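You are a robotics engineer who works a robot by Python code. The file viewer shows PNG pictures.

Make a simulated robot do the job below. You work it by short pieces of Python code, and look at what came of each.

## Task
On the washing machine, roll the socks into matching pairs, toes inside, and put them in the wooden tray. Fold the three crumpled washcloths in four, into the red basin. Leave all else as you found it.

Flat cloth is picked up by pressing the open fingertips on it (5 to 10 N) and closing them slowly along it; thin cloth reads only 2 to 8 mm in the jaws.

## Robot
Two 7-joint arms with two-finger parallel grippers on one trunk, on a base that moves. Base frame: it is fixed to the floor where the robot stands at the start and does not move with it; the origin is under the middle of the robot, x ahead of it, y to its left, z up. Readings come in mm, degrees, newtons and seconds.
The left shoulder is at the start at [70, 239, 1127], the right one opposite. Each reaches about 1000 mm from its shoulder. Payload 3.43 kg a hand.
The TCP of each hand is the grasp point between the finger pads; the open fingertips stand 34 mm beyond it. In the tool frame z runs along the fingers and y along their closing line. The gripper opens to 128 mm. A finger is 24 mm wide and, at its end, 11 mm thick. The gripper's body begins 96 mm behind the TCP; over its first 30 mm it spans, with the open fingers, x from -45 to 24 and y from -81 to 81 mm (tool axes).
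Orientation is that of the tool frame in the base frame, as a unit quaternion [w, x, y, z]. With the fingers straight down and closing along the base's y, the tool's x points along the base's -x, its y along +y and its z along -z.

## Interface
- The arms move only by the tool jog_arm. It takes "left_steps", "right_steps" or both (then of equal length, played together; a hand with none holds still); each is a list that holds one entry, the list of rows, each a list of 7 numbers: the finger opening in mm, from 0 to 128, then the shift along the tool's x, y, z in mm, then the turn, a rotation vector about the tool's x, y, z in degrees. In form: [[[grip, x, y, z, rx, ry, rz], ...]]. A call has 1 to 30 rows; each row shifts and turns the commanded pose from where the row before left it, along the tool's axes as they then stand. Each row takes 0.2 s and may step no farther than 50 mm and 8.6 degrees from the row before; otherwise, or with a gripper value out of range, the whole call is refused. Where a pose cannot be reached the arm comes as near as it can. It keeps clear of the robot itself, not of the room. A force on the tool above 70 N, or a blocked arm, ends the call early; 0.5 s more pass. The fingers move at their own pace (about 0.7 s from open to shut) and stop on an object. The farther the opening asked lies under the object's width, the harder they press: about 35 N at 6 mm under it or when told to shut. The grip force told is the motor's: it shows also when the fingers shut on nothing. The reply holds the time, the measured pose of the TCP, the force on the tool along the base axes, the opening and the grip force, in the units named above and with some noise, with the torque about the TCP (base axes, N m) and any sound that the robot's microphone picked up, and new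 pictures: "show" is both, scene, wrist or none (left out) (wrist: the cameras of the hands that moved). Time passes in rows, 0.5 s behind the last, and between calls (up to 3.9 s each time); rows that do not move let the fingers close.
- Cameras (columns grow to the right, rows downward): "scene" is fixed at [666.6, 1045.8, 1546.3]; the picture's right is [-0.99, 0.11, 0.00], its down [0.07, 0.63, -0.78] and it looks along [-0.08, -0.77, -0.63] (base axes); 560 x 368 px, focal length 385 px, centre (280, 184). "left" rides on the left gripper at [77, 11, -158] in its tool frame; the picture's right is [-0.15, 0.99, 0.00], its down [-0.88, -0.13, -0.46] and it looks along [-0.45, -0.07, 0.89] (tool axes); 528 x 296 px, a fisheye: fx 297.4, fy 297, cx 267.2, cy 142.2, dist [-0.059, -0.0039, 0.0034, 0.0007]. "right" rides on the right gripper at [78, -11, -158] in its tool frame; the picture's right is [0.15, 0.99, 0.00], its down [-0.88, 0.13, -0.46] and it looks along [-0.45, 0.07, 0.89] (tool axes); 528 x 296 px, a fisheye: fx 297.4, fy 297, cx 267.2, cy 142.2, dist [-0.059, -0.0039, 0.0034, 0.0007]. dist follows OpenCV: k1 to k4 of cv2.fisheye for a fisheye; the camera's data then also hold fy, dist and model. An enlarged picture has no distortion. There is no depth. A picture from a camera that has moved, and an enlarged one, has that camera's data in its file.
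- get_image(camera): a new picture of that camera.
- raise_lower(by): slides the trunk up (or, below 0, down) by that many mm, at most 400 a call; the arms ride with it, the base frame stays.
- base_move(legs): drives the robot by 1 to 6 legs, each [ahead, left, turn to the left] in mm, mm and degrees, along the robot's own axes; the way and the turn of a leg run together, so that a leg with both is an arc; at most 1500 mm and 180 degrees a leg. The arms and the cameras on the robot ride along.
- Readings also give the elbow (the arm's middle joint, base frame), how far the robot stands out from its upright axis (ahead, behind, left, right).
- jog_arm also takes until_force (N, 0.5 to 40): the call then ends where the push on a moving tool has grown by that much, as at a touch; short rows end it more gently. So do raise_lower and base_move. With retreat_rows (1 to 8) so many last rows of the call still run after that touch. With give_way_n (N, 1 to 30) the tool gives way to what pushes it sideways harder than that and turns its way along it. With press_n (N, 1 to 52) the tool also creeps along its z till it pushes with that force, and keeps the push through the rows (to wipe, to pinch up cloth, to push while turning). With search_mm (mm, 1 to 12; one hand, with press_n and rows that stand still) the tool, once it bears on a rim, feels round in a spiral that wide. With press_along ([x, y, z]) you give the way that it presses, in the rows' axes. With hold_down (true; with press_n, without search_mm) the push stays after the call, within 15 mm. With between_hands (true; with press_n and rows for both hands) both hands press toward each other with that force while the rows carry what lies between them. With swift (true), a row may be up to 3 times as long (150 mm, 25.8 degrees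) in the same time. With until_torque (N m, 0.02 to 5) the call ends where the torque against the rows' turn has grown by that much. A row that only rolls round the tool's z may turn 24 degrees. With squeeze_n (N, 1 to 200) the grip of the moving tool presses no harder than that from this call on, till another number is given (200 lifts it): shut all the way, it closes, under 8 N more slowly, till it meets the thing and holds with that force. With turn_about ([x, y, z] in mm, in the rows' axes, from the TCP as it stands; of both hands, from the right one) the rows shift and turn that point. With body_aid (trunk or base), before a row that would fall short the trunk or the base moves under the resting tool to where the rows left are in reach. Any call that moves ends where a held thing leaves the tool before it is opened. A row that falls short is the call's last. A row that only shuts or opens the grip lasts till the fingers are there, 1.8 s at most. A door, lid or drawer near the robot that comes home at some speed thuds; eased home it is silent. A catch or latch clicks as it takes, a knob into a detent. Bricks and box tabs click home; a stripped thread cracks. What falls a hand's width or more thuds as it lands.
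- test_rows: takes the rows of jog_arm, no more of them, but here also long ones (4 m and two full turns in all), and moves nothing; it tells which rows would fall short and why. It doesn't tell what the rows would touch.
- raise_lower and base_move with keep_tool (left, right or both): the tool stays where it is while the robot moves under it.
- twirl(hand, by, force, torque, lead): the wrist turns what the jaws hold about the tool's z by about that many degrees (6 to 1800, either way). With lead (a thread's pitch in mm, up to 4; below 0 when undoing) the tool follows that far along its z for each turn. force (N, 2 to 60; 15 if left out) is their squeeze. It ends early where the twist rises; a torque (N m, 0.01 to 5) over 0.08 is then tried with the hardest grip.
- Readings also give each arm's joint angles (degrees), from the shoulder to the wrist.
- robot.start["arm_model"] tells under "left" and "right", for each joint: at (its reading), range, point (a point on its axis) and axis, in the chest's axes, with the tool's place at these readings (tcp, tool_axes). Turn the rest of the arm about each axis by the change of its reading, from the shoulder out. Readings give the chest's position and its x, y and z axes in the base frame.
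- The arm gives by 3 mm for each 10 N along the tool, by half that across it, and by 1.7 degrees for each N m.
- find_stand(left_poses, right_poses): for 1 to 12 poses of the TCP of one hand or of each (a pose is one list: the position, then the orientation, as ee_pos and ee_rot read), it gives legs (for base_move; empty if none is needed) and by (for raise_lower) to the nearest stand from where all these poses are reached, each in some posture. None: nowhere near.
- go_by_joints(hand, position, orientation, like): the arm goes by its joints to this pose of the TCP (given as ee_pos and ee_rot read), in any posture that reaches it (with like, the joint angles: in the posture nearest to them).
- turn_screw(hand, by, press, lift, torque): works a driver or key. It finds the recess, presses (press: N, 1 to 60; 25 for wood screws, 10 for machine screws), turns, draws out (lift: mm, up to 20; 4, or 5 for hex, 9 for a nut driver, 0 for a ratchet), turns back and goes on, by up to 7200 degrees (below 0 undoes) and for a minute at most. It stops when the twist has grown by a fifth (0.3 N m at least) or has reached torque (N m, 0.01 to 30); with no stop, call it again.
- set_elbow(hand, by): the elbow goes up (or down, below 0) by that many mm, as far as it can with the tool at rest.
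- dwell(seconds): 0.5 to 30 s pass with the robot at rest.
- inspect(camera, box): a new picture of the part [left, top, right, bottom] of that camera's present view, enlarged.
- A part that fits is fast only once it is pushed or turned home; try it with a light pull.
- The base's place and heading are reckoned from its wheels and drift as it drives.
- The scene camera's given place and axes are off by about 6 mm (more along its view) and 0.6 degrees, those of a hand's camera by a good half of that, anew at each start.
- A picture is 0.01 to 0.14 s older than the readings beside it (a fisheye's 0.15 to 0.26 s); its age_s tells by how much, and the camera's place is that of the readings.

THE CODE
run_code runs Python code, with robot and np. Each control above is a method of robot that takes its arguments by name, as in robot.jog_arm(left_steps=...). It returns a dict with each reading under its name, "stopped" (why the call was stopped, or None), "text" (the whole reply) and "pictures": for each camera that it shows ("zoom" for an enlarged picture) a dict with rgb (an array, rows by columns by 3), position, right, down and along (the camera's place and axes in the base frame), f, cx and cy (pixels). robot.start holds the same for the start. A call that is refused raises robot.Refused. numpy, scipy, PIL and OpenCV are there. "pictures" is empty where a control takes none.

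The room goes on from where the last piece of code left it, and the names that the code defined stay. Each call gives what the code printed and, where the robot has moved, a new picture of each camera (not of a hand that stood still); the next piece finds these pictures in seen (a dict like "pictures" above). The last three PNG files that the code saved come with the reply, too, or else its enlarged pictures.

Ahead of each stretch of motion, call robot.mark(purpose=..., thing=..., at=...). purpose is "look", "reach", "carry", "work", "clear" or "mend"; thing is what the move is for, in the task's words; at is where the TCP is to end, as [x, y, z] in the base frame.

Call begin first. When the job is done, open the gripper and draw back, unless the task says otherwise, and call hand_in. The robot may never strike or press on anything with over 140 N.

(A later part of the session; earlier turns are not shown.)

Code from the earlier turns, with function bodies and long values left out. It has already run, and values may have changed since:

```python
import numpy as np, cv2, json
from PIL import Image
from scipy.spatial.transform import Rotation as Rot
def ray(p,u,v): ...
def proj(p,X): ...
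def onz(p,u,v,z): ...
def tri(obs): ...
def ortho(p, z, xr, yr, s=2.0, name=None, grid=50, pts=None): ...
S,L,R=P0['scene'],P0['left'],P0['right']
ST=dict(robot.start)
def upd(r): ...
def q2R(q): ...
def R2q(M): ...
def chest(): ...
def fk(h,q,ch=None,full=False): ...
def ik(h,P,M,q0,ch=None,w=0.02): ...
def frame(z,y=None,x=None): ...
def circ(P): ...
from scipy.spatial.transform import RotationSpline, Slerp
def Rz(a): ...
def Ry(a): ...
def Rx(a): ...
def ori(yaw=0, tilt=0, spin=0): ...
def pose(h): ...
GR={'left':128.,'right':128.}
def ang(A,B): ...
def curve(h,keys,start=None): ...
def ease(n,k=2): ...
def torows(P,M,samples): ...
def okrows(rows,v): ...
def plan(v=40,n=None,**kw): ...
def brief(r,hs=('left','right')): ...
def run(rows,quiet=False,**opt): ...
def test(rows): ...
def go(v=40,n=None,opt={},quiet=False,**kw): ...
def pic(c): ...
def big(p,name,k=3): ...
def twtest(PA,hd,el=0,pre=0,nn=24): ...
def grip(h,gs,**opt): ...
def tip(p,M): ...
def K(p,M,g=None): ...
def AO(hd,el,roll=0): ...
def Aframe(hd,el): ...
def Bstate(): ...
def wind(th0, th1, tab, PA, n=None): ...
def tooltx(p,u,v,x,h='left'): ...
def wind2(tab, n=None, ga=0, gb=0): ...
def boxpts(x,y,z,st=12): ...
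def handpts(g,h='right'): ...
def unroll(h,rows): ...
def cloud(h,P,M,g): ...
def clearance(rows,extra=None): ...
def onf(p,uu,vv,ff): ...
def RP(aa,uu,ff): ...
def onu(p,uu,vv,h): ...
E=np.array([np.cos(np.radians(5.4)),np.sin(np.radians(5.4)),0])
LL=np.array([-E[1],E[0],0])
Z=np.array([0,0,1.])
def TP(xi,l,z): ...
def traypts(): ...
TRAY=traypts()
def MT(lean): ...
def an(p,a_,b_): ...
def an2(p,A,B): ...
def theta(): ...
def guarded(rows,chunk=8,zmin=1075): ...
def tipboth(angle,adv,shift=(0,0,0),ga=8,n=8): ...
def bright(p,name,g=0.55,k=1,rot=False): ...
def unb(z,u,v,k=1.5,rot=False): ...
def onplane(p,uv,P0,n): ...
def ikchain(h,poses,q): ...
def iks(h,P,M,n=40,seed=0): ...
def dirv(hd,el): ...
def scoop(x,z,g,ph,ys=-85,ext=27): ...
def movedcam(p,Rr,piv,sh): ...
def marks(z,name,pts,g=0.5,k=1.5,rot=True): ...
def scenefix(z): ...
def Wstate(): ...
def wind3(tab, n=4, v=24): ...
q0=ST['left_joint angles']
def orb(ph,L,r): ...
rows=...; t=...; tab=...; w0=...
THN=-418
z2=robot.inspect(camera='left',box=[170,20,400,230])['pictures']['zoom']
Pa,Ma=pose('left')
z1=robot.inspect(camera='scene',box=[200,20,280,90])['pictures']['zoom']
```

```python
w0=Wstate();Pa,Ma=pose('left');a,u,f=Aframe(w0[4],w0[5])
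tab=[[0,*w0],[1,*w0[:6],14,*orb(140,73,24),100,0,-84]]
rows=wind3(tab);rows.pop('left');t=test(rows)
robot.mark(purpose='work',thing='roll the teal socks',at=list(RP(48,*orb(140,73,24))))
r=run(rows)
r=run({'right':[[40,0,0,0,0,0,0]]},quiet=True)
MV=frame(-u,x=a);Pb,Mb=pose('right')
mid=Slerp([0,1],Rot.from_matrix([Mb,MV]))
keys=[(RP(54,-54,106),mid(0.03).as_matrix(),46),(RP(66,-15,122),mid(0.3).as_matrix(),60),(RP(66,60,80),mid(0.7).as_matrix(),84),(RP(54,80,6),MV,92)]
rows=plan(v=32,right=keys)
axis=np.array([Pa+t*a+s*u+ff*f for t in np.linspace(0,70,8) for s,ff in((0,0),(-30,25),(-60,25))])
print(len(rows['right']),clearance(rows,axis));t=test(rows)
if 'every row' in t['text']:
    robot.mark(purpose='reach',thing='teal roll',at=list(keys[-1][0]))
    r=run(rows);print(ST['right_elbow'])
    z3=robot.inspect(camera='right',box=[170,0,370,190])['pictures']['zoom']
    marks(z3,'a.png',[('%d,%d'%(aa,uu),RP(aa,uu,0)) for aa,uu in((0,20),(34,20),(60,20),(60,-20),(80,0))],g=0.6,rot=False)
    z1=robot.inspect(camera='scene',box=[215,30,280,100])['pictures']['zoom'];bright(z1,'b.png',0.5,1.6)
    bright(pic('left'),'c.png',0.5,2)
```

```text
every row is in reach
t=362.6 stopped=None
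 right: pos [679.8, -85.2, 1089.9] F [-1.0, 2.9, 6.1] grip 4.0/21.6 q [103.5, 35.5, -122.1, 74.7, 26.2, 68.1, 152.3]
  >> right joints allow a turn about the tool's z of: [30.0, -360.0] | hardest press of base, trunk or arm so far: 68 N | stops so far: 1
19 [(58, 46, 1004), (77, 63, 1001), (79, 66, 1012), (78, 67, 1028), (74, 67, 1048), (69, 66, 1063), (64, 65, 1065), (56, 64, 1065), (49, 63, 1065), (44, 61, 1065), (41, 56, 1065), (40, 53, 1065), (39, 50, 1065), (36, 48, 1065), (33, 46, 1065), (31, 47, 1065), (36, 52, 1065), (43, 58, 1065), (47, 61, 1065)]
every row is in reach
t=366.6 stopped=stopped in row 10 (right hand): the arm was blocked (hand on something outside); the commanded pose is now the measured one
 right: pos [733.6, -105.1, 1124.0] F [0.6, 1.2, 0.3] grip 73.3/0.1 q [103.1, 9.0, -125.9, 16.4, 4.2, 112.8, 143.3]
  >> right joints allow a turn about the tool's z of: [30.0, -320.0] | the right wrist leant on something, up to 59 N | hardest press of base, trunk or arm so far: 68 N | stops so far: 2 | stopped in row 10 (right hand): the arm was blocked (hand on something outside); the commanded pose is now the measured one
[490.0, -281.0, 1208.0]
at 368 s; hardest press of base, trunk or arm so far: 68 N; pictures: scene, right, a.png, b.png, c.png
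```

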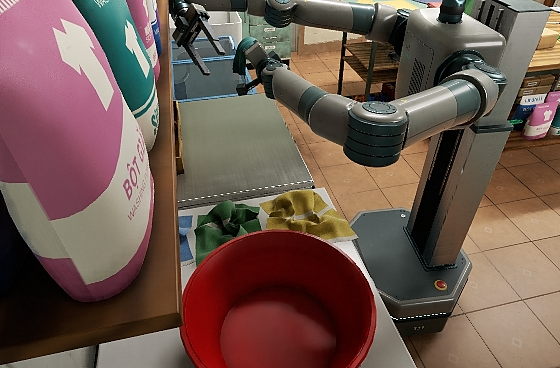

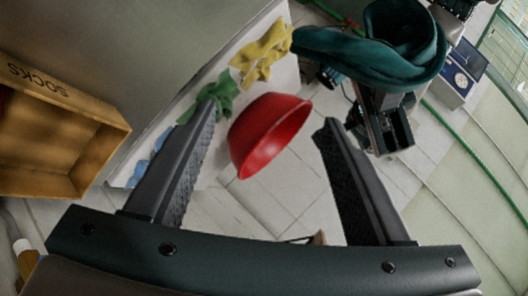

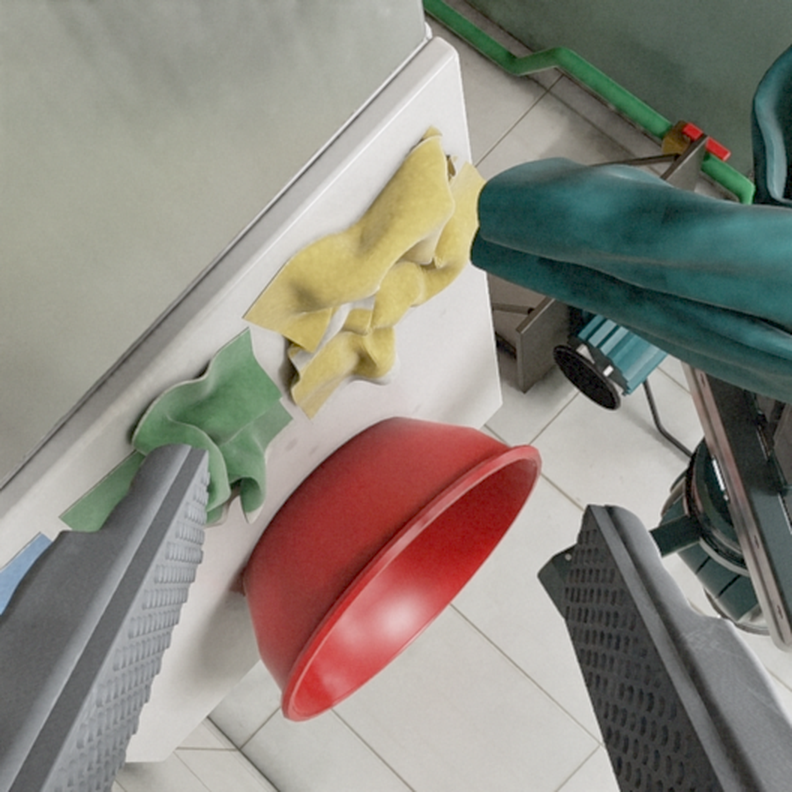

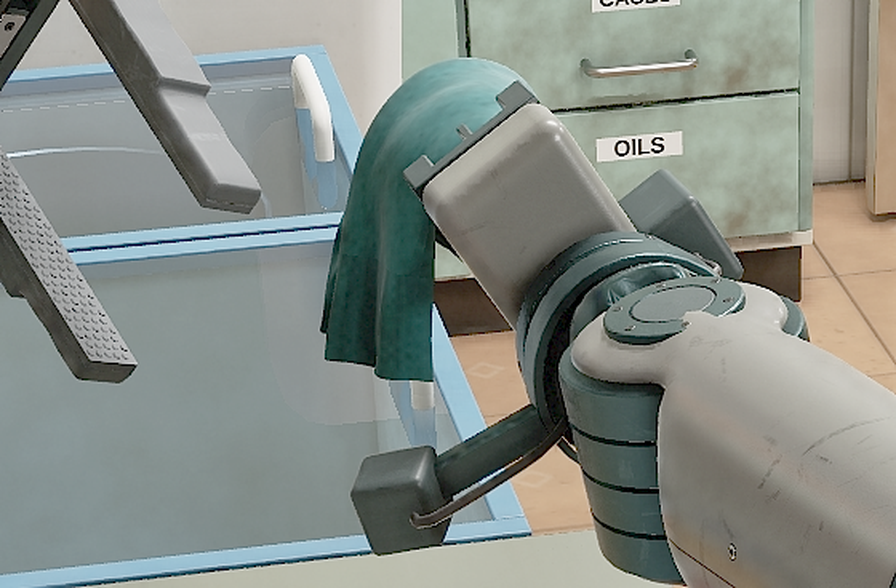

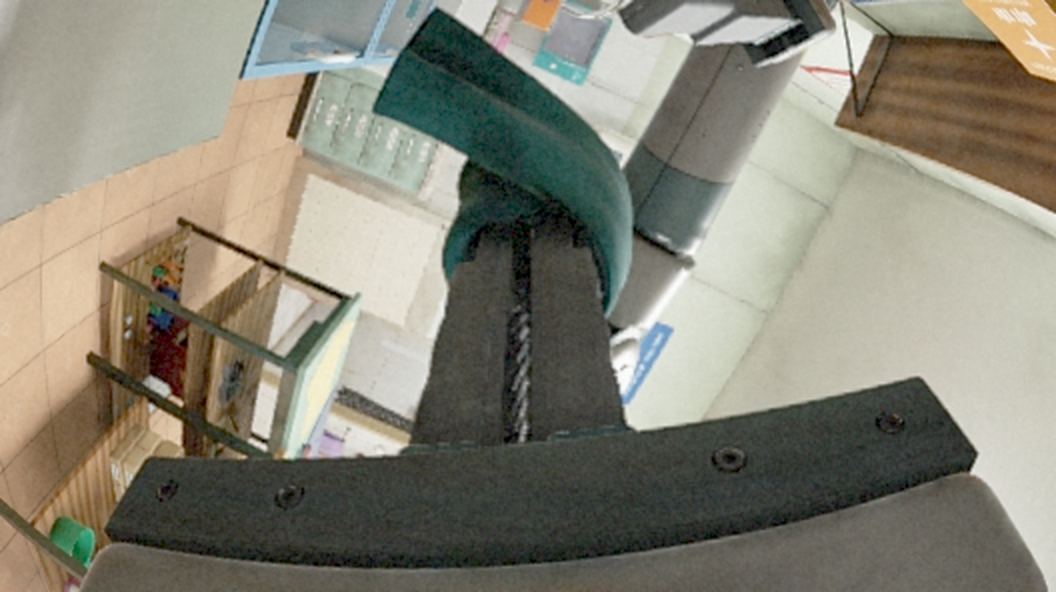

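```python
Pb,Mb=pose('right');print(Pb,Mb.round(2));print([p.round() for p in fk('right',ST['right_joint angles'],full=True)[2]])
ps=pic('scene')
z1=robot.inspect(camera='scene',box=[100,0,240,92])['pictures']['zoom'];bright(z1,'a.png',0.7,1.6)
im0=Image.fromarray(S['rgb'][0:92,100:240]).resize((840,552),Image.LANCZOS);im0.save('b.png')
z2=robot.inspect(camera='left',box=[330,0,528,130])['pictures']['zoom'];bright(z2,'c.png',0.6,1.5)
```

```text
[ 733.6 -105.1 1124. ] [[-0.67 -0.61 -0.42]
 [-0.63  0.18  0.76]
 [-0.39  0.77 -0.5 ]]
[array([  71., -163., 1130.]), array([  71., -239., 1130.]), array([ 194., -260., 1158.]), array([ 491., -281., 1208.]), array([ 599., -300., 1233.]), array([ 827., -283., 1247.]), array([ 804., -241., 1219.])]
at 368 s; hardest press of base, trunk or arm so far: 68 N; pictures: a.png, b.png, c.png
```

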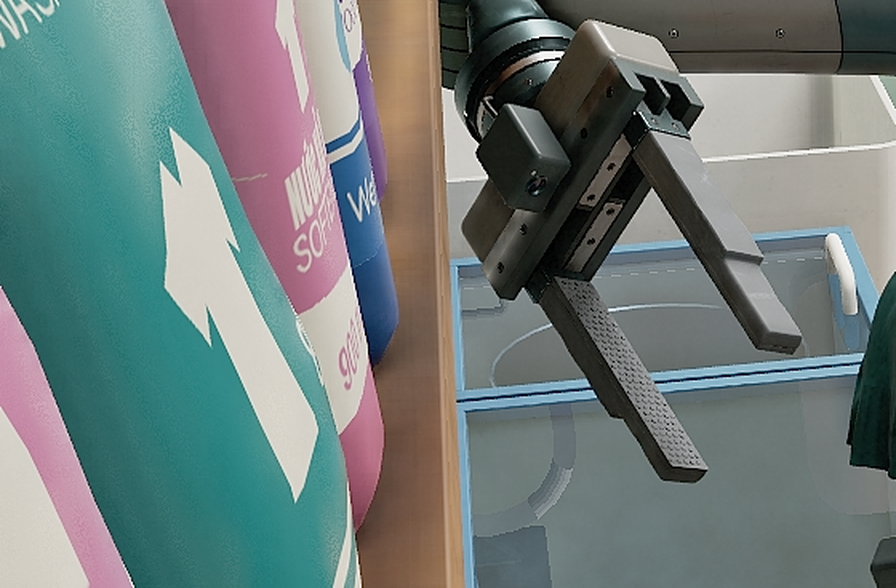

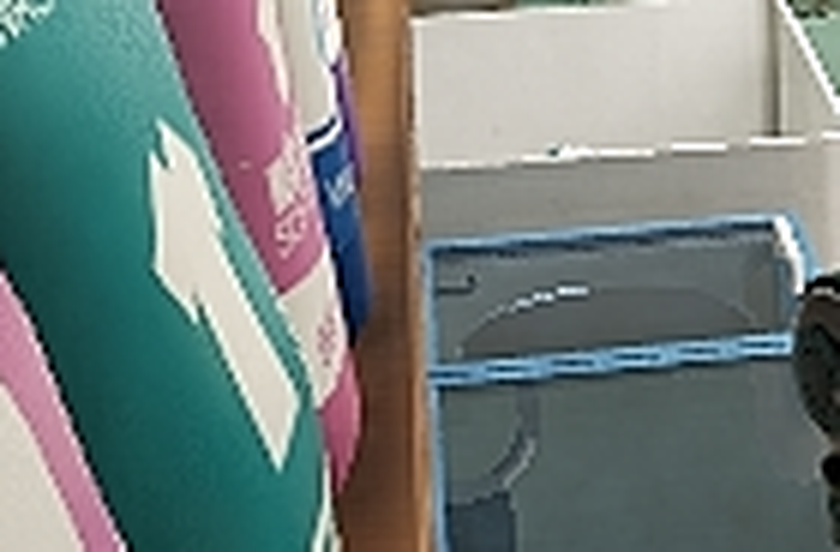

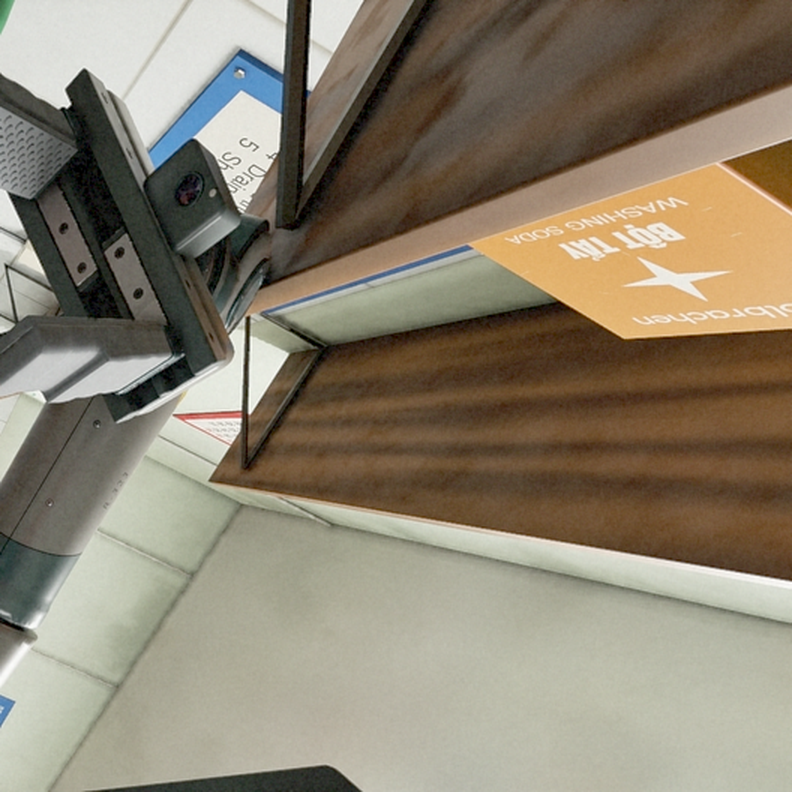

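```python
SH0=np.array([720.,883]);SHd=np.array([158.,-1259])/np.hypot(158,1259);SHn=np.array([SHd[1],-SHd[0]])
def shelfd(X):
    X=np.atleast_2d(X);s=(X[:,:2]-SH0)@SHn;h=1278-X[:,2]
    d=np.where((s>0)|(h>0),np.hypot(np.maximum(s,0),np.maximum(h,0)),np.maximum(s,h))
    return d
def shelf(rows):
    out={}
    for h,x in rows.items():
        o=[]
        for P,Mx,g in unroll(h,x):
            o.append(round(min(shelfd(cloud(h,P,Mx,g)).min(),shelfd(P-236*Mx[:,2])[0]-58,shelfd(P-180*Mx[:,2])[0]-50)))
        out[h]=o
    return out
print(SHn,shelfd(np.array([827,-283,1247.])))
GR['right']=73
M1=frame(np.array([-0.15,0.76,-0.63]),x=[-0.45,-0.6,-0.6]);M2=frame(np.array([0.02,0.42,-0.9]),x=[0.0,-0.9,-0.42])
keys=[(np.array([708,-120,1132.]),M1,76),(RP(70,62,55),M2,86),(RP(54,80,6),MV,92)]
rows=plan(v=32,right=keys);print(len(rows['right']),shelf(rows),clearance(rows,axis));t=test(rows)
```

```text
[-0.99221714 -0.1245197 ] [49.83747935]
14 {'right': [-10, -6, 7, 38, 42, 52, 61, 72, 86, 101, 113, 129, 139, 144]} [(56, 57, 1065), (50, 50, 1065), (43, 40, 1065), (37, 32, 1065), (31, 25, 1065), (22, 25, 1065), (15, 25, 1065), (16, 21, 1065), (19, 22, 1065), (17, 26, 1065), (22, 34, 1065), (31, 46, 1065), (41, 56, 1065), (47, 61, 1065)]
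every row is in reach
at 368 s; hardest press of base, trunk or arm so far: 68 N; pictures: scene
```

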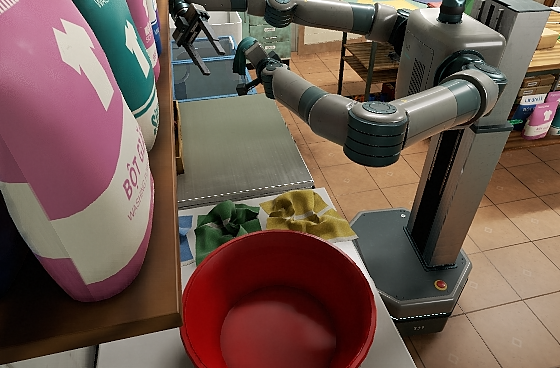

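```python
Pb,Mb=pose('right')
keys=[(Pb+[-14,-8,-8],Mb,73),(np.array([700,-150,1135.]),M1,76),(RP(98,68,50),M2,86),(RP(54,80,6),MV,92)]
rows=plan(v=32,right=keys);sc=shelf(rows)['right'];cl=clearance(rows,axis);print(len(rows['right']),sc,cl);t=test(rows)
if 'every row' in t['text'] and sc[0]>-8 and min(c[1] for c in cl)>34:
    robot.mark(purpose='reach',thing='teal roll',at=list(keys[-1][0]))
    r=run(rows);print(ST['right_elbow'])
    z3=robot.inspect(camera='right',box=[170,0,370,190])['pictures']['zoom']
    marks(z3,'a.png',[('%d,%d'%(aa,uu),RP(aa,uu,0)) for aa,uu in((0,20),(34,20),(60,20),(60,-20),(80,0))],g=0.6,rot=False)
    z1=robot.inspect(camera='scene',box=[215,30,280,100])['pictures']['zoom'];bright(z1,'b.png',0.5,1.6)
    bright(pic('left'),'c.png',0.5,2)
```

```text
14 [-5, 4, 10, 40, 51, 58, 67, 76, 89, 103, 114, 129, 139, 144] [(48, 47, 1058), (41, 37, 1058), (41, 29, 1064), (42, 26, 1065), (38, 26, 1065), (33, 25, 1065), (33, 21, 1065), (35, 24, 1065), (36, 31, 1065), (37, 36, 1065), (38, 41, 1065), (38, 48, 1065), (43, 56, 1065), (47, 61, 1065)]
every row is in reach
at 368 s; hardest press of base, trunk or arm so far: 68 N; pictures: scene
```

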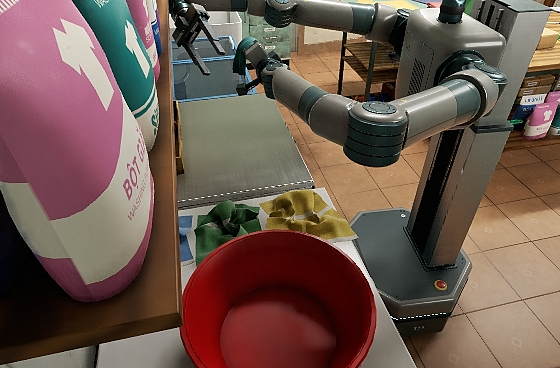

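```python
keys=[(Pb+[-9,-16,-8],Mb,66),(np.array([704,-182,1138.]),M1,68),(RP(112,72,44),M2,84),(RP(54,80,6),MV,92)]
rows=plan(v=32,right=keys);sc=shelf(rows)['right'];cl=clearance(rows,axis);print(len(rows['right']),sc,cl);t=test(rows)
if 'every row' in t['text'] and sc[0]>-8 and min(c[1] for c in cl)>34:
    robot.mark(purpose='reach',thing='teal roll',at=list(keys[-1][0]))
    r=run(rows);print(ST['right_elbow'])
    z3=robot.inspect(camera='right',box=[170,0,370,190])['pictures']['zoom']
    marks(z3,'a.png',[('%d,%d'%(aa,uu),RP(aa,uu,0)) for aa,uu in((0,20),(34,20),(60,20),(60,-20),(80,0))],g=0.6,rot=False)
    z1=robot.inspect(camera='scene',box=[215,30,280,100])['pictures']['zoom'];bright(z1,'b.png',0.5,1.6)
    bright(pic('left'),'c.png',0.5,2)
```

```text
14 [-5, 5, 6, 37, 50, 59, 68, 80, 93, 108, 118, 132, 140, 144] [(55, 51, 1060), (53, 41, 1061), (61, 36, 1065), (67, 45, 1065), (67, 49, 1065), (62, 45, 1065), (60, 41, 1065), (57, 41, 1065), (54, 43, 1065), (51, 44, 1065), (47, 46, 1065), (42, 51, 1065), (44, 57, 1065), (47, 61, 1065)]
every row is in reach
t=371.6 stopped=None
 right: pos [612.2, -110.1, 1215.4] F [0.8, 0.2, -0.1] grip 91.1/0.1 q [140.6, 17.3, -126.6, 77.4, -36.8, 85.9, 122.7]
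  >> right joints allow a turn about the tool's z of: [60.0, -310.0] | the right wrist leant on something, up to 11 N | hardest press of base, trunk or arm so far: 68 N | stops so far: 2
[348.0, -342.0, 1438.0]
at 372 s; hardest press of base, trunk or arm so far: 68 N; pictures: scene, right, a.png, b.png, c.png
```

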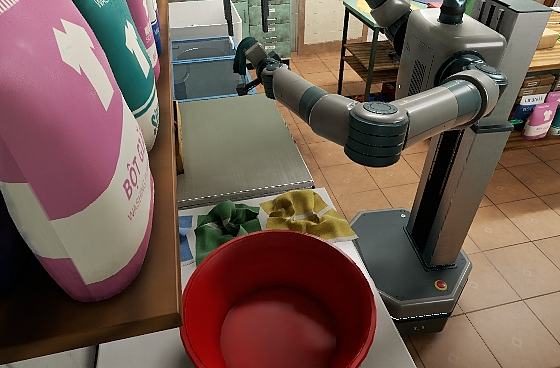

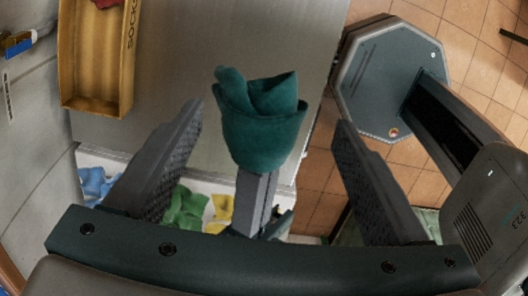

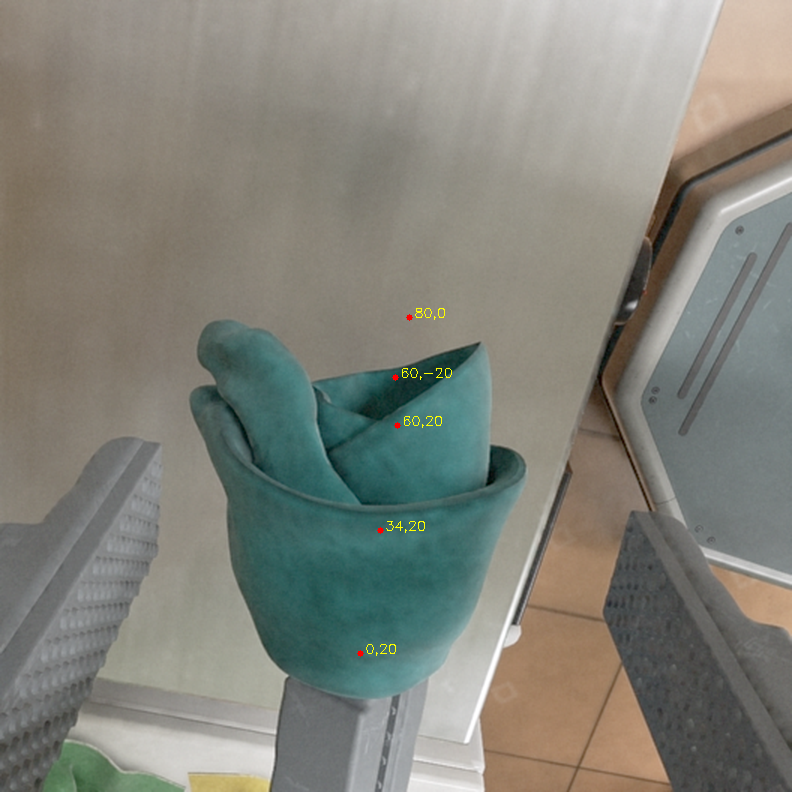

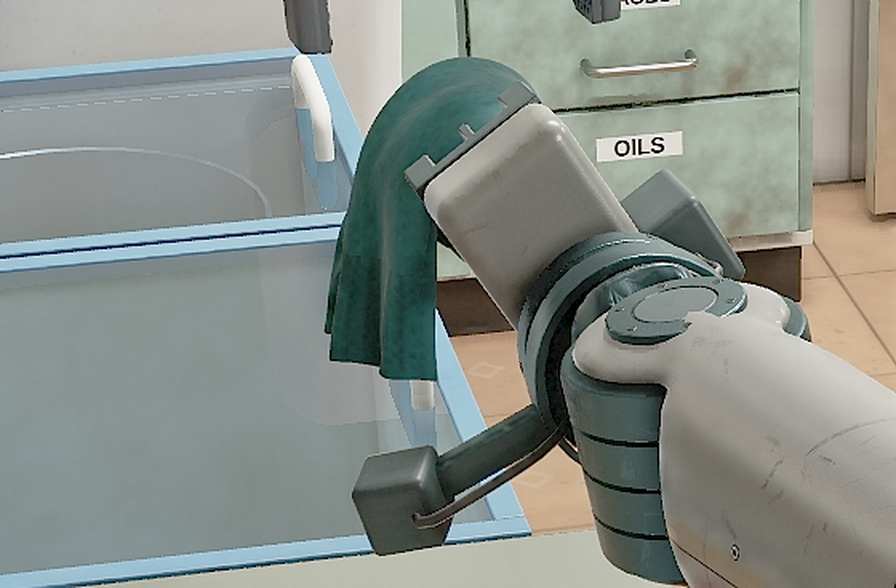

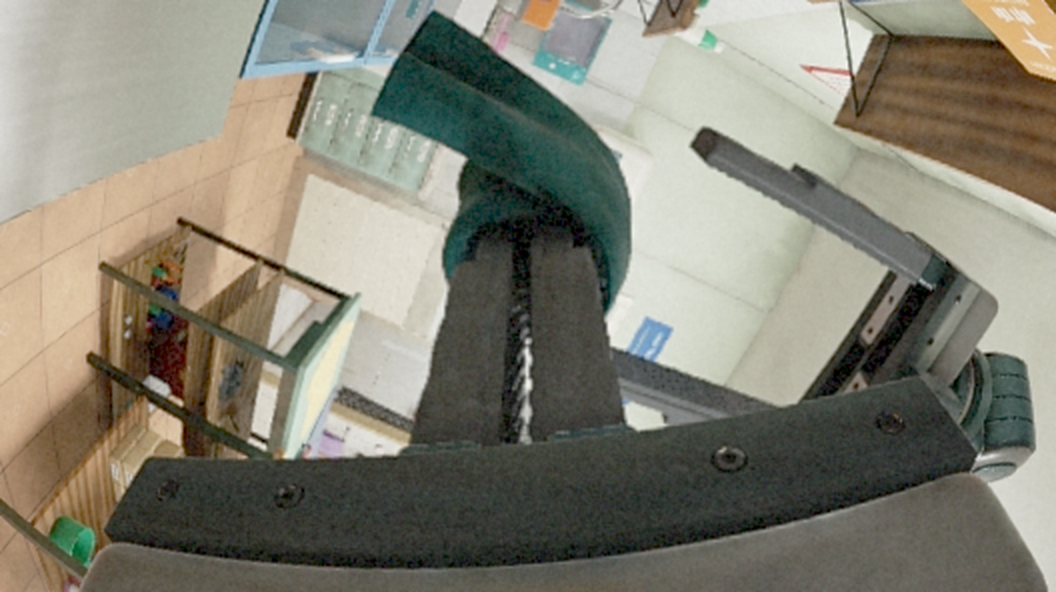

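```python
robot.mark(purpose='reach',thing='teal roll',at=list(RP(49.5,2,2)))
rows=plan(v=16,right=[(RP(51,40,9),MV,98),(RP(49.5,2,8),MV,98)]);print(clearance(rows));t=test(rows)
r=run(rows,quiet=True)
bright(pic('right'),'a.png',0.6,2)
Pb,Mb=pose('right');d=Mb.T@(-f)
r=run({'right':[[50,*map(float,d*4),0,0,0],[20,*map(float,d*2),0,0,0],[0,0,0,0,0,0,0]]},squeeze_n=25)
bright(pic('right'),'b.png',0.6,2)
if 3<ST['right_grip_width']<22:
    robot.mark(purpose='clear',thing='left fingers out of the teal roll',at=list(RP(-30,0,0)))
    r=run({'left':[[7,0,0,0,0,0,0]]+[[7,0,0,-s,0,0,0] for s in(4,6,7,7,6)]});brief(r,['right'])
    bright(pic('right'),'c.png',0.6,2)
```

```text
[(45, None, 1064), (37, None, 1064), (26, None, 1064), (23, None, 1064), (23, None, 1064), (23, None, 1064)]
every row is in reach
t=376.3 stopped=None
 right: pos [611.8, -104.5, 1137.1] F [-0.9, -7.7, 0.2] grip 13.5/19.8 q [135.2, 20.0, -124.7, 86.4, -43.4, 78.0, 128.8]
  >> right joints allow a turn about the tool's z of: [60.0, -320.0] | hardest press of base, trunk or arm so far: 68 N | stops so far: 2
t=379.1 stopped=None
 left: pos [594.8, -26.2, 1142.2] F [0.8, -9.4, -0.8] grip 6.3/0.0 q [102.8, 42.8, -102.1, 113.1, -159.4, -11.6, -162.6]
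  >> left joints allow a turn about the tool's z of: [10.0, -360.0] | hardest press of base, trunk or arm so far: 68 N | stops so far: 2
t=379.1 stopped=None
 right: pos [611.3, -102.0, 1137.4] F [0.1, 0.7, 0.4] grip 11.6/19.0 q [135.3, 19.7, -124.7, 86.7, -43.7, 77.6, 129.1]
  >> left joints allow a turn about the tool's z of: [10.0, -360.0] | hardest press of base, trunk or arm so far: 68 N | stops so far: 2
at 379 s; hardest press of base, trunk or arm so far: 68 N; pictures: scene, right, left, a.png, b.png, c.png
```

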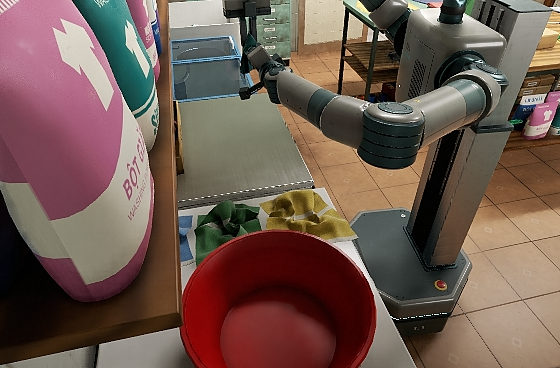

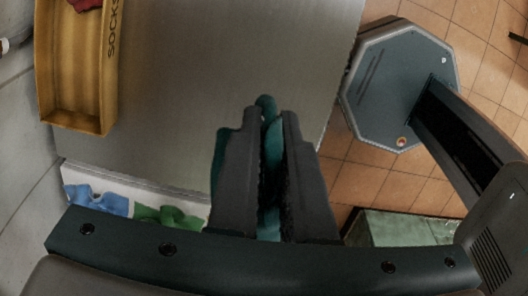

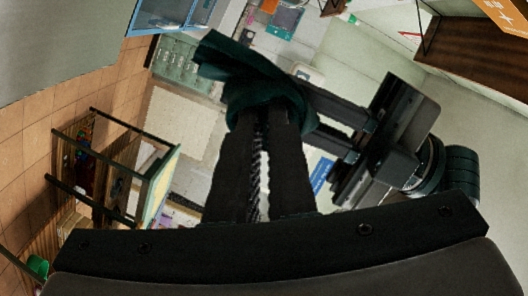

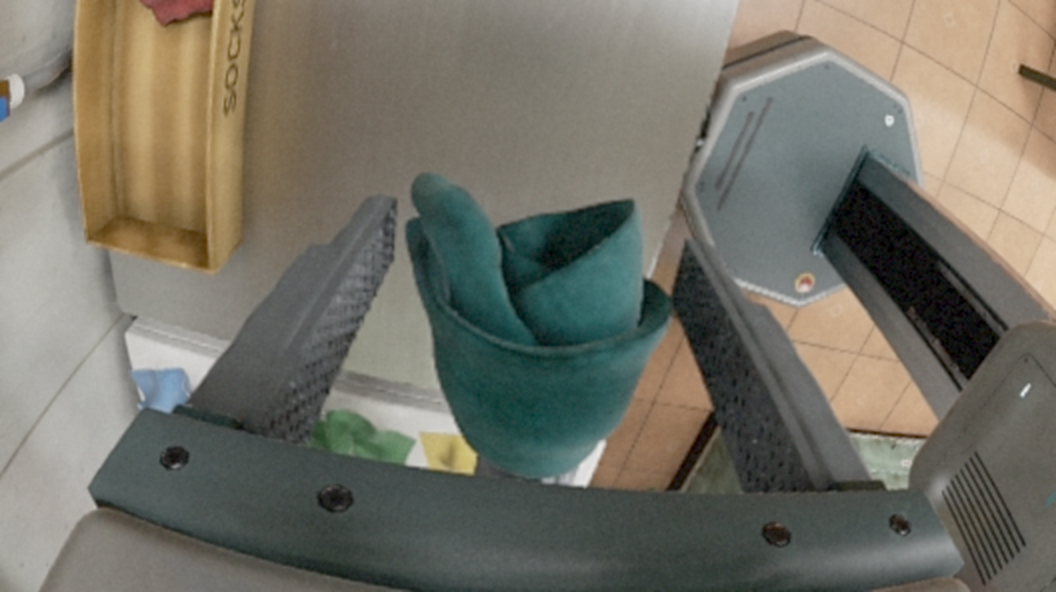

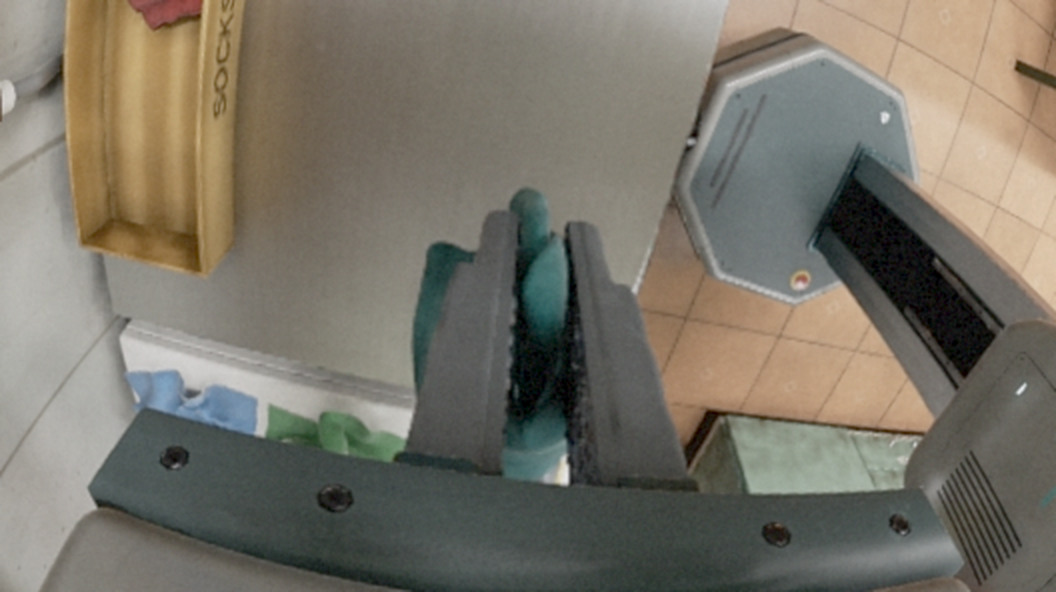

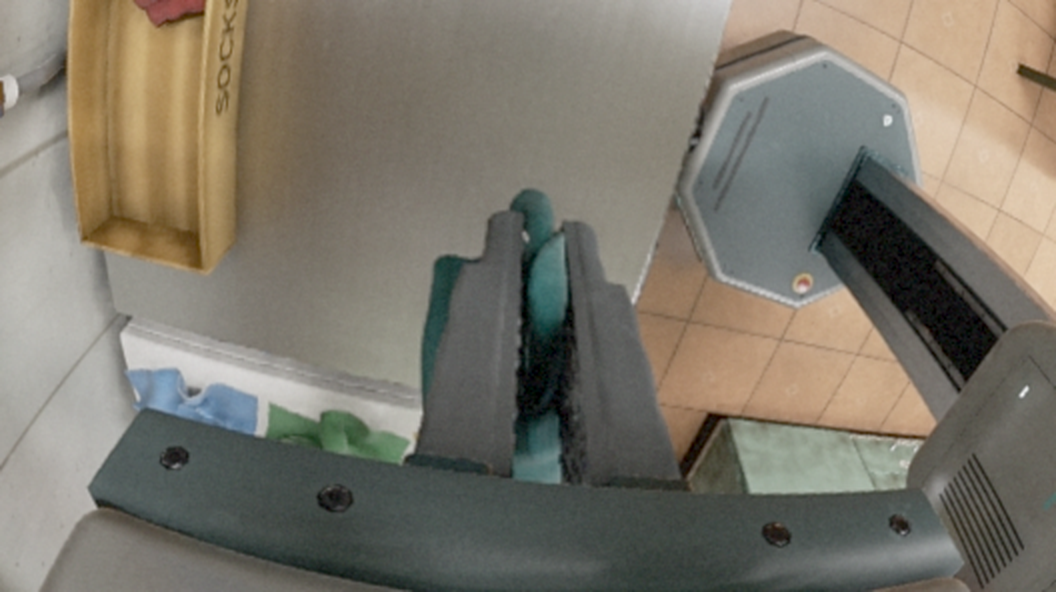

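```python
z2=robot.inspect(camera='left',box=[170,10,370,190])['pictures']['zoom'];bright(z2,'c.png',0.45,1.3)
robot.mark(purpose='clear',thing='left fingers out of the teal roll',at=list(RP(-95,0,0)))
r=run({'left':[[7,0,0,-s,0,0,0] for s in(6,10,14,16,13,8)]});brief(r,['right'])
z2=robot.inspect(camera='left',box=[180,10,350,170])['pictures']['zoom'];bright(z2,'a.png',0.45,1.5)
z1=robot.inspect(camera='scene',box=[220,30,275,95])['pictures']['zoom'];bright(z1,'b.png',0.5,1.6)
```

```text
t=380.9 stopped=None
 left: pos [583.5, 39.8, 1146.8] F [1.1, -9.8, -0.8] grip 6.6/0.1 q [106.8, 51.0, -106.6, 115.2, -161.6, -18.3, -160.5]
  >> left joints allow a turn about the tool's z of: [10.0, -360.0] | hardest press of base, trunk or arm so far: 68 N | stops so far: 2
t=380.9 stopped=None
 right: pos [611.3, -101.7, 1137.3] F [-0.3, 1.1, 0.4] grip 11.6/19.0 q [135.3, 19.7, -124.7, 86.7, -43.7, 77.6, 129.0]
  >> left joints allow a turn about the tool's z of: [10.0, -360.0] | hardest press of base, trunk or arm so far: 68 N | stops so far: 2
at 381 s; hardest press of base, trunk or arm so far: 68 N; pictures: scene, left, c.png, a.png, b.png
```

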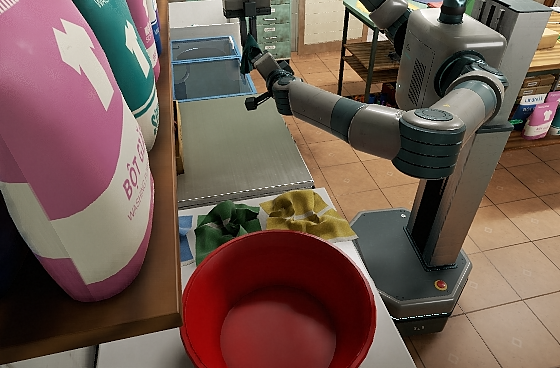

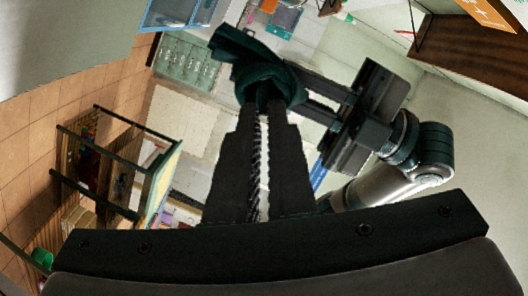

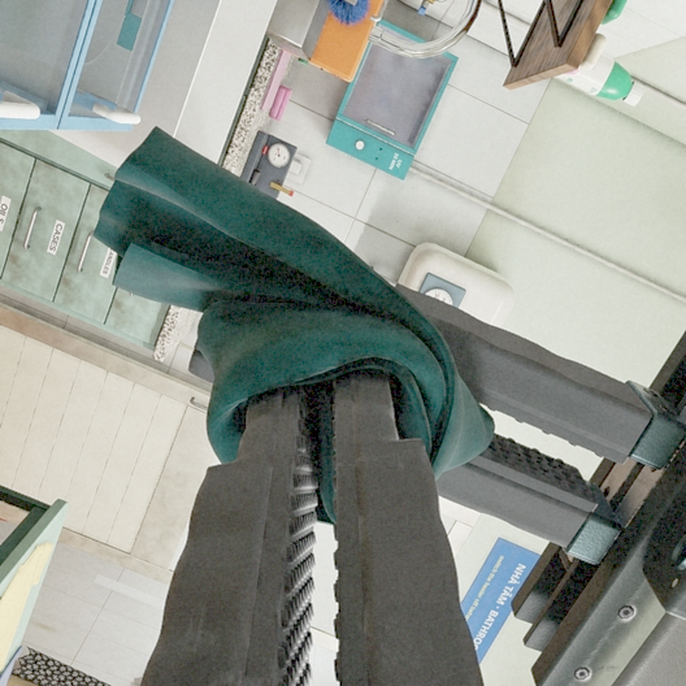

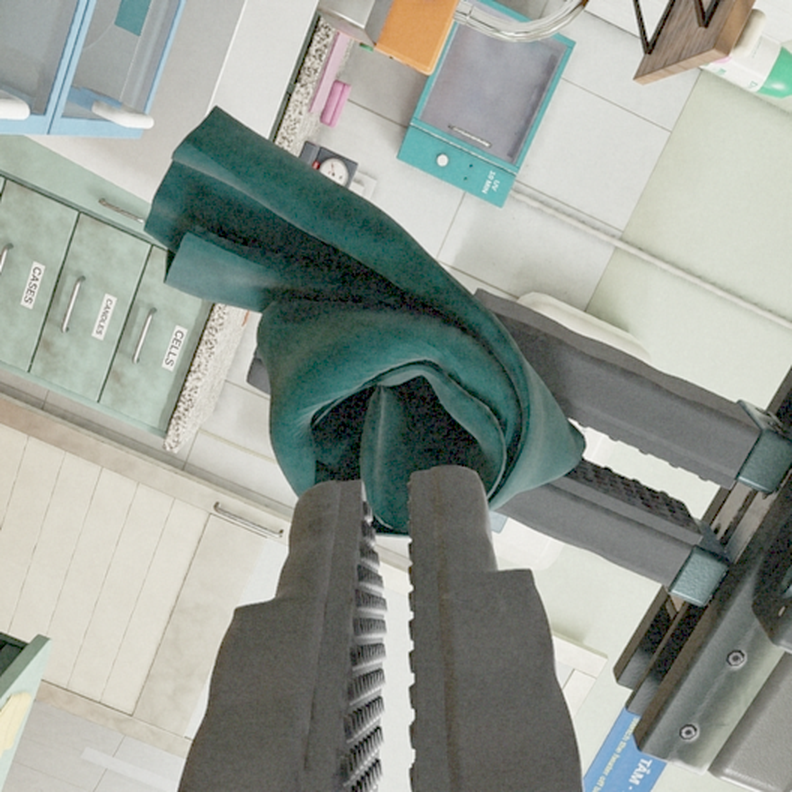

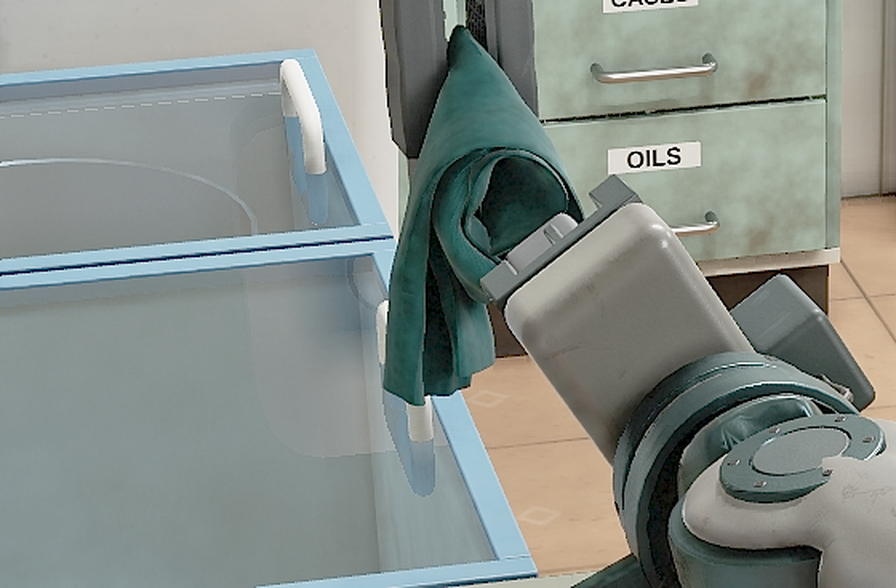

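```python
def MT2(lean): return frame(np.sin(np.radians(lean))*E-np.cos(np.radians(lean))*Z,x=-LL)
l0=100
keys=[(TP(-130,l0+20,1020),MT2(12),0),(TP(-50,l0,966),MT2(24),0),(TP(5,l0,960),MT2(28),0),(TP(33,l0,941),MT2(32),0)]
rows=plan(v=30,right=keys);n=len(rows['right'])
rows['left']=[[float(g),0,0,0,0,0,float(x)] for g,x in zip(np.linspace(12,70,n),np.diff(np.r_[0,ease(n)])*-220)]
print(n,max(abs(x[6]) for x in rows['left']),shelf(rows)['right'],clearance(rows,TRAY));t=test(rows)
```

```text
13 20.000000000000007 [145, 137, 128, 117, 104, 97, 95, 95, 96, 86, 70, 75, 82] [(91, 292, 1075), (73, 271, 1071), (52, 239, 1056), (33, 207, 1034), (17, 175, 1013), (6, 143, 992), (21, 110, 971), (41, 75, 949), (42, 42, 933), (47, 21, 928), (58, 15, 924), (58, 27, 914), (57, 26, 906)]
every row is in reach
at 381 s; hardest press of base, trunk or arm so far: 68 N; pictures: scene
```

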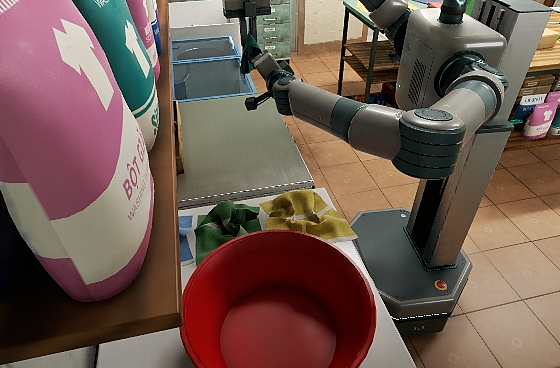

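```python
keys=[(TP(-150,l0+65,1035),MT2(10),0),(TP(-52,l0+4,967),MT2(24),0),(TP(5,l0,960),MT2(28),0),(TP(33,l0,941),MT2(32),0)]
rows=plan(v=30,right=keys);n=len(rows['right'])
zs=np.r_[[8,14,16,14,8],np.zeros(n-5)]
rows['left']=[[float(g),0,0,-float(z_),0,0,float(x)] for g,z_,x in zip(np.linspace(12,70,n),zs,np.r_[[-8]*5,[-24]*(n-6),-12])]
cl=clearance(rows,TRAY);print(n,sum(x[6] for x in rows['left']),shelf(rows)['right'],cl);t=test(rows)
if 'every row' in t['text'] and min(c[0] for c in cl)>30:
    robot.mark(purpose='carry',thing='teal roll to the wooden tray',at=list(TP(96,l0,896)))
    r=run(rows);THN+=-sum(x[6] for x in rows['left']);print(ST['left_elbow'],ST['right_elbow'],THN)
    bright(pic('right'),'a.png',0.7,2);bright(pic('left'),'b.png',0.7,2)
```

```text
13 -220.0 [145, 136, 127, 113, 102, 100, 100, 99, 98, 87, 70, 76, 82] [(100, 291, 1076), (101, 267, 1076), (101, 233, 1051), (100, 199, 1028), (100, 166, 1006), (91, 134, 986), (76, 102, 965), (62, 71, 946), (68, 42, 933), (68, 22, 928), (76, 15, 924), (75, 27, 914), (75, 26, 906)]
every row is in reach
t=384.1 stopped=None
 right: pos [889.7, 3.8, 940.0] F [-0.4, 0.4, 0.6] grip 11.2/20.6 q [104.4, -2.5, -127.7, 46.7, -74.5, 49.1, 134.4]
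 left: pos [573.1, 99.1, 1150.9] F [1.2, -9.4, -0.7] grip 70.6/0.1 q [135.0, 45.9, -146.9, 115.7, -124.5, -39.1, 27.3]
  >> left joints allow a turn about the tool's z of: [230.0, -140.0] | right joints allow a turn about the tool's z of: [40.0, -300.0] | hardest press of base, trunk or arm so far: 68 N | stops so far: 2
[310.0, 534.0, 1329.0] [487.0, -196.0, 1215.0] -198.0
at 385 s; hardest press of base, trunk or arm so far: 68 N; pictures: scene, right, left, a.png, b.png
```

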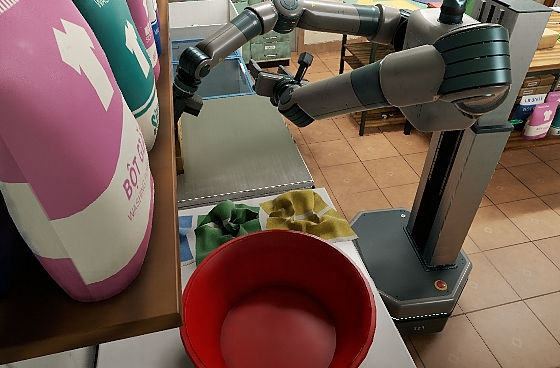

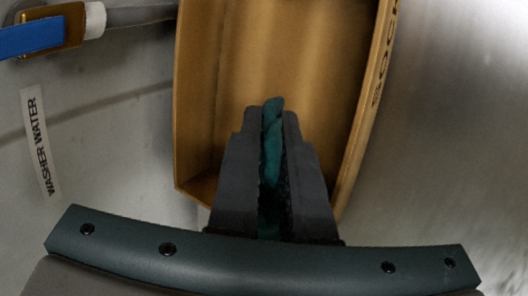

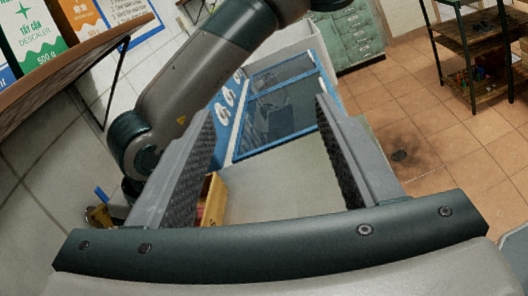

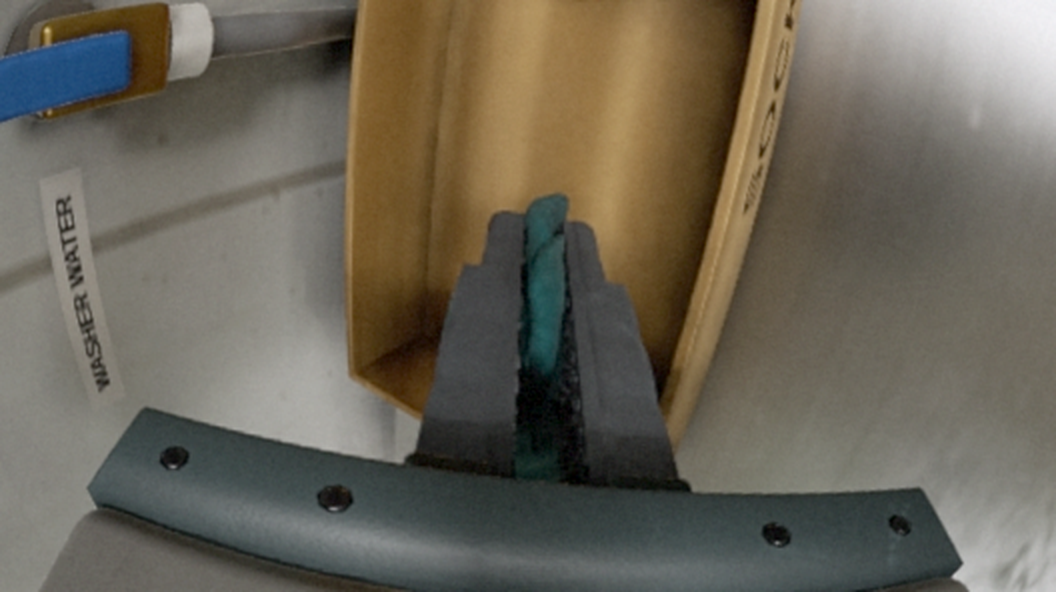

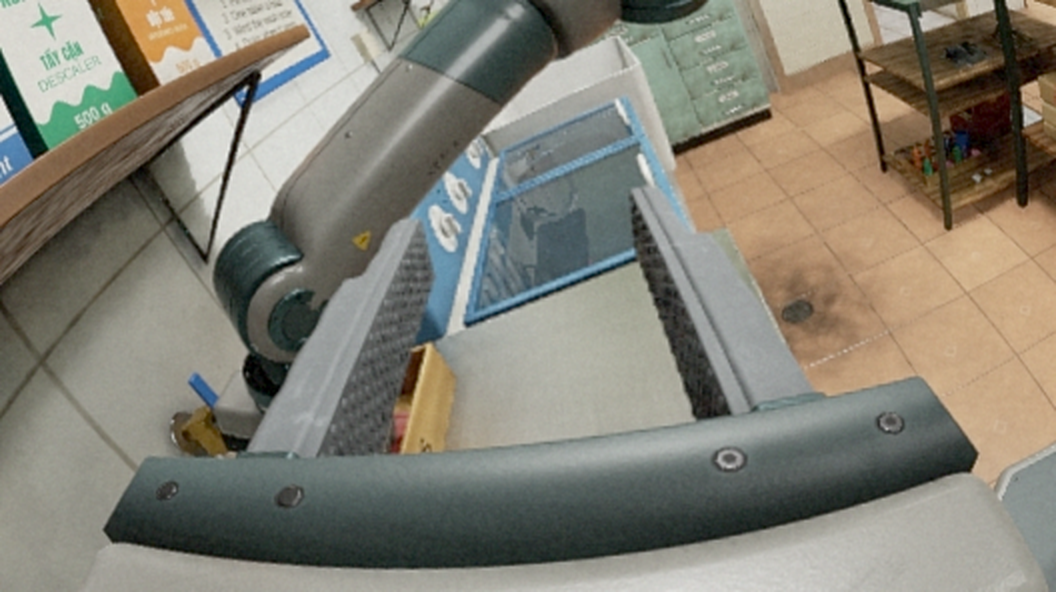

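```python
rows=plan(v=10,right=[(TP(52,l0,916),MT2(37),0),(TP(74,l0,902),MT2(43),0),(TP(94,l0,896),MT2(45),0)]);print(len(rows['right']),shelf(rows)['right'],clearance(rows,TRAY));t=test(rows)
if 'every row' in t['text']:
    r=run(rows,until_force=3.5)
    bright(pic('right'),'a.png',0.7,2)
    Pb,Mb=pose('right');nn=np.cos(np.radians(45))*E+np.sin(np.radians(45))*Z
    robot.mark(purpose='clear',thing='teal roll in the tray',at=list(Pb-46*LL))
    r=run({'right':[[34,*map(float,Mb.T@(nn*4.5)),0,0,0],[34,*map(float,Mb.T@(nn*4.5)),0,0,0],[34,0,0,0,0,0,0]]})
    bright(pic('right'),'b.png',0.7,2)
```

```text
9 [86, 95, 107, 118, 130, 141, 146, 148, 149] [(75, 22, 901), (75, 20, 895), (79, 20, 886), (85, 21, 879), (93, 22, 874), (103, 24, 870), (113, 25, 866), (120, 18, 864), (123, 15, 863)]
every row is in reach
t=388.9 stopped=None
 right: pos [951.3, 8.7, 896.7] F [-0.4, 0.2, 0.3] grip 11.2/20.3 q [94.0, -5.9, -124.4, 33.9, -91.3, 38.7, 138.2]
  >> right joints allow a turn about the tool's z of: [30.0, -310.0] | hardest press of base, trunk or arm so far: 68 N | stops so far: 2
t=389.9 stopped=None
 right: pos [957.1, 8.6, 902.3] F [-1.0, 0.4, 0.6] grip 34.0/0.0 q [93.3, -6.8, -123.1, 30.6, -89.9, 39.0, 135.0]
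  >> right joints allow a turn about the tool's z of: [40.0, -300.0] | hardest press of base, trunk or arm so far: 68 N | stops so far: 2
at 390 s; hardest press of base, trunk or arm so far: 68 N; pictures: scene, right, a.png, b.png
```

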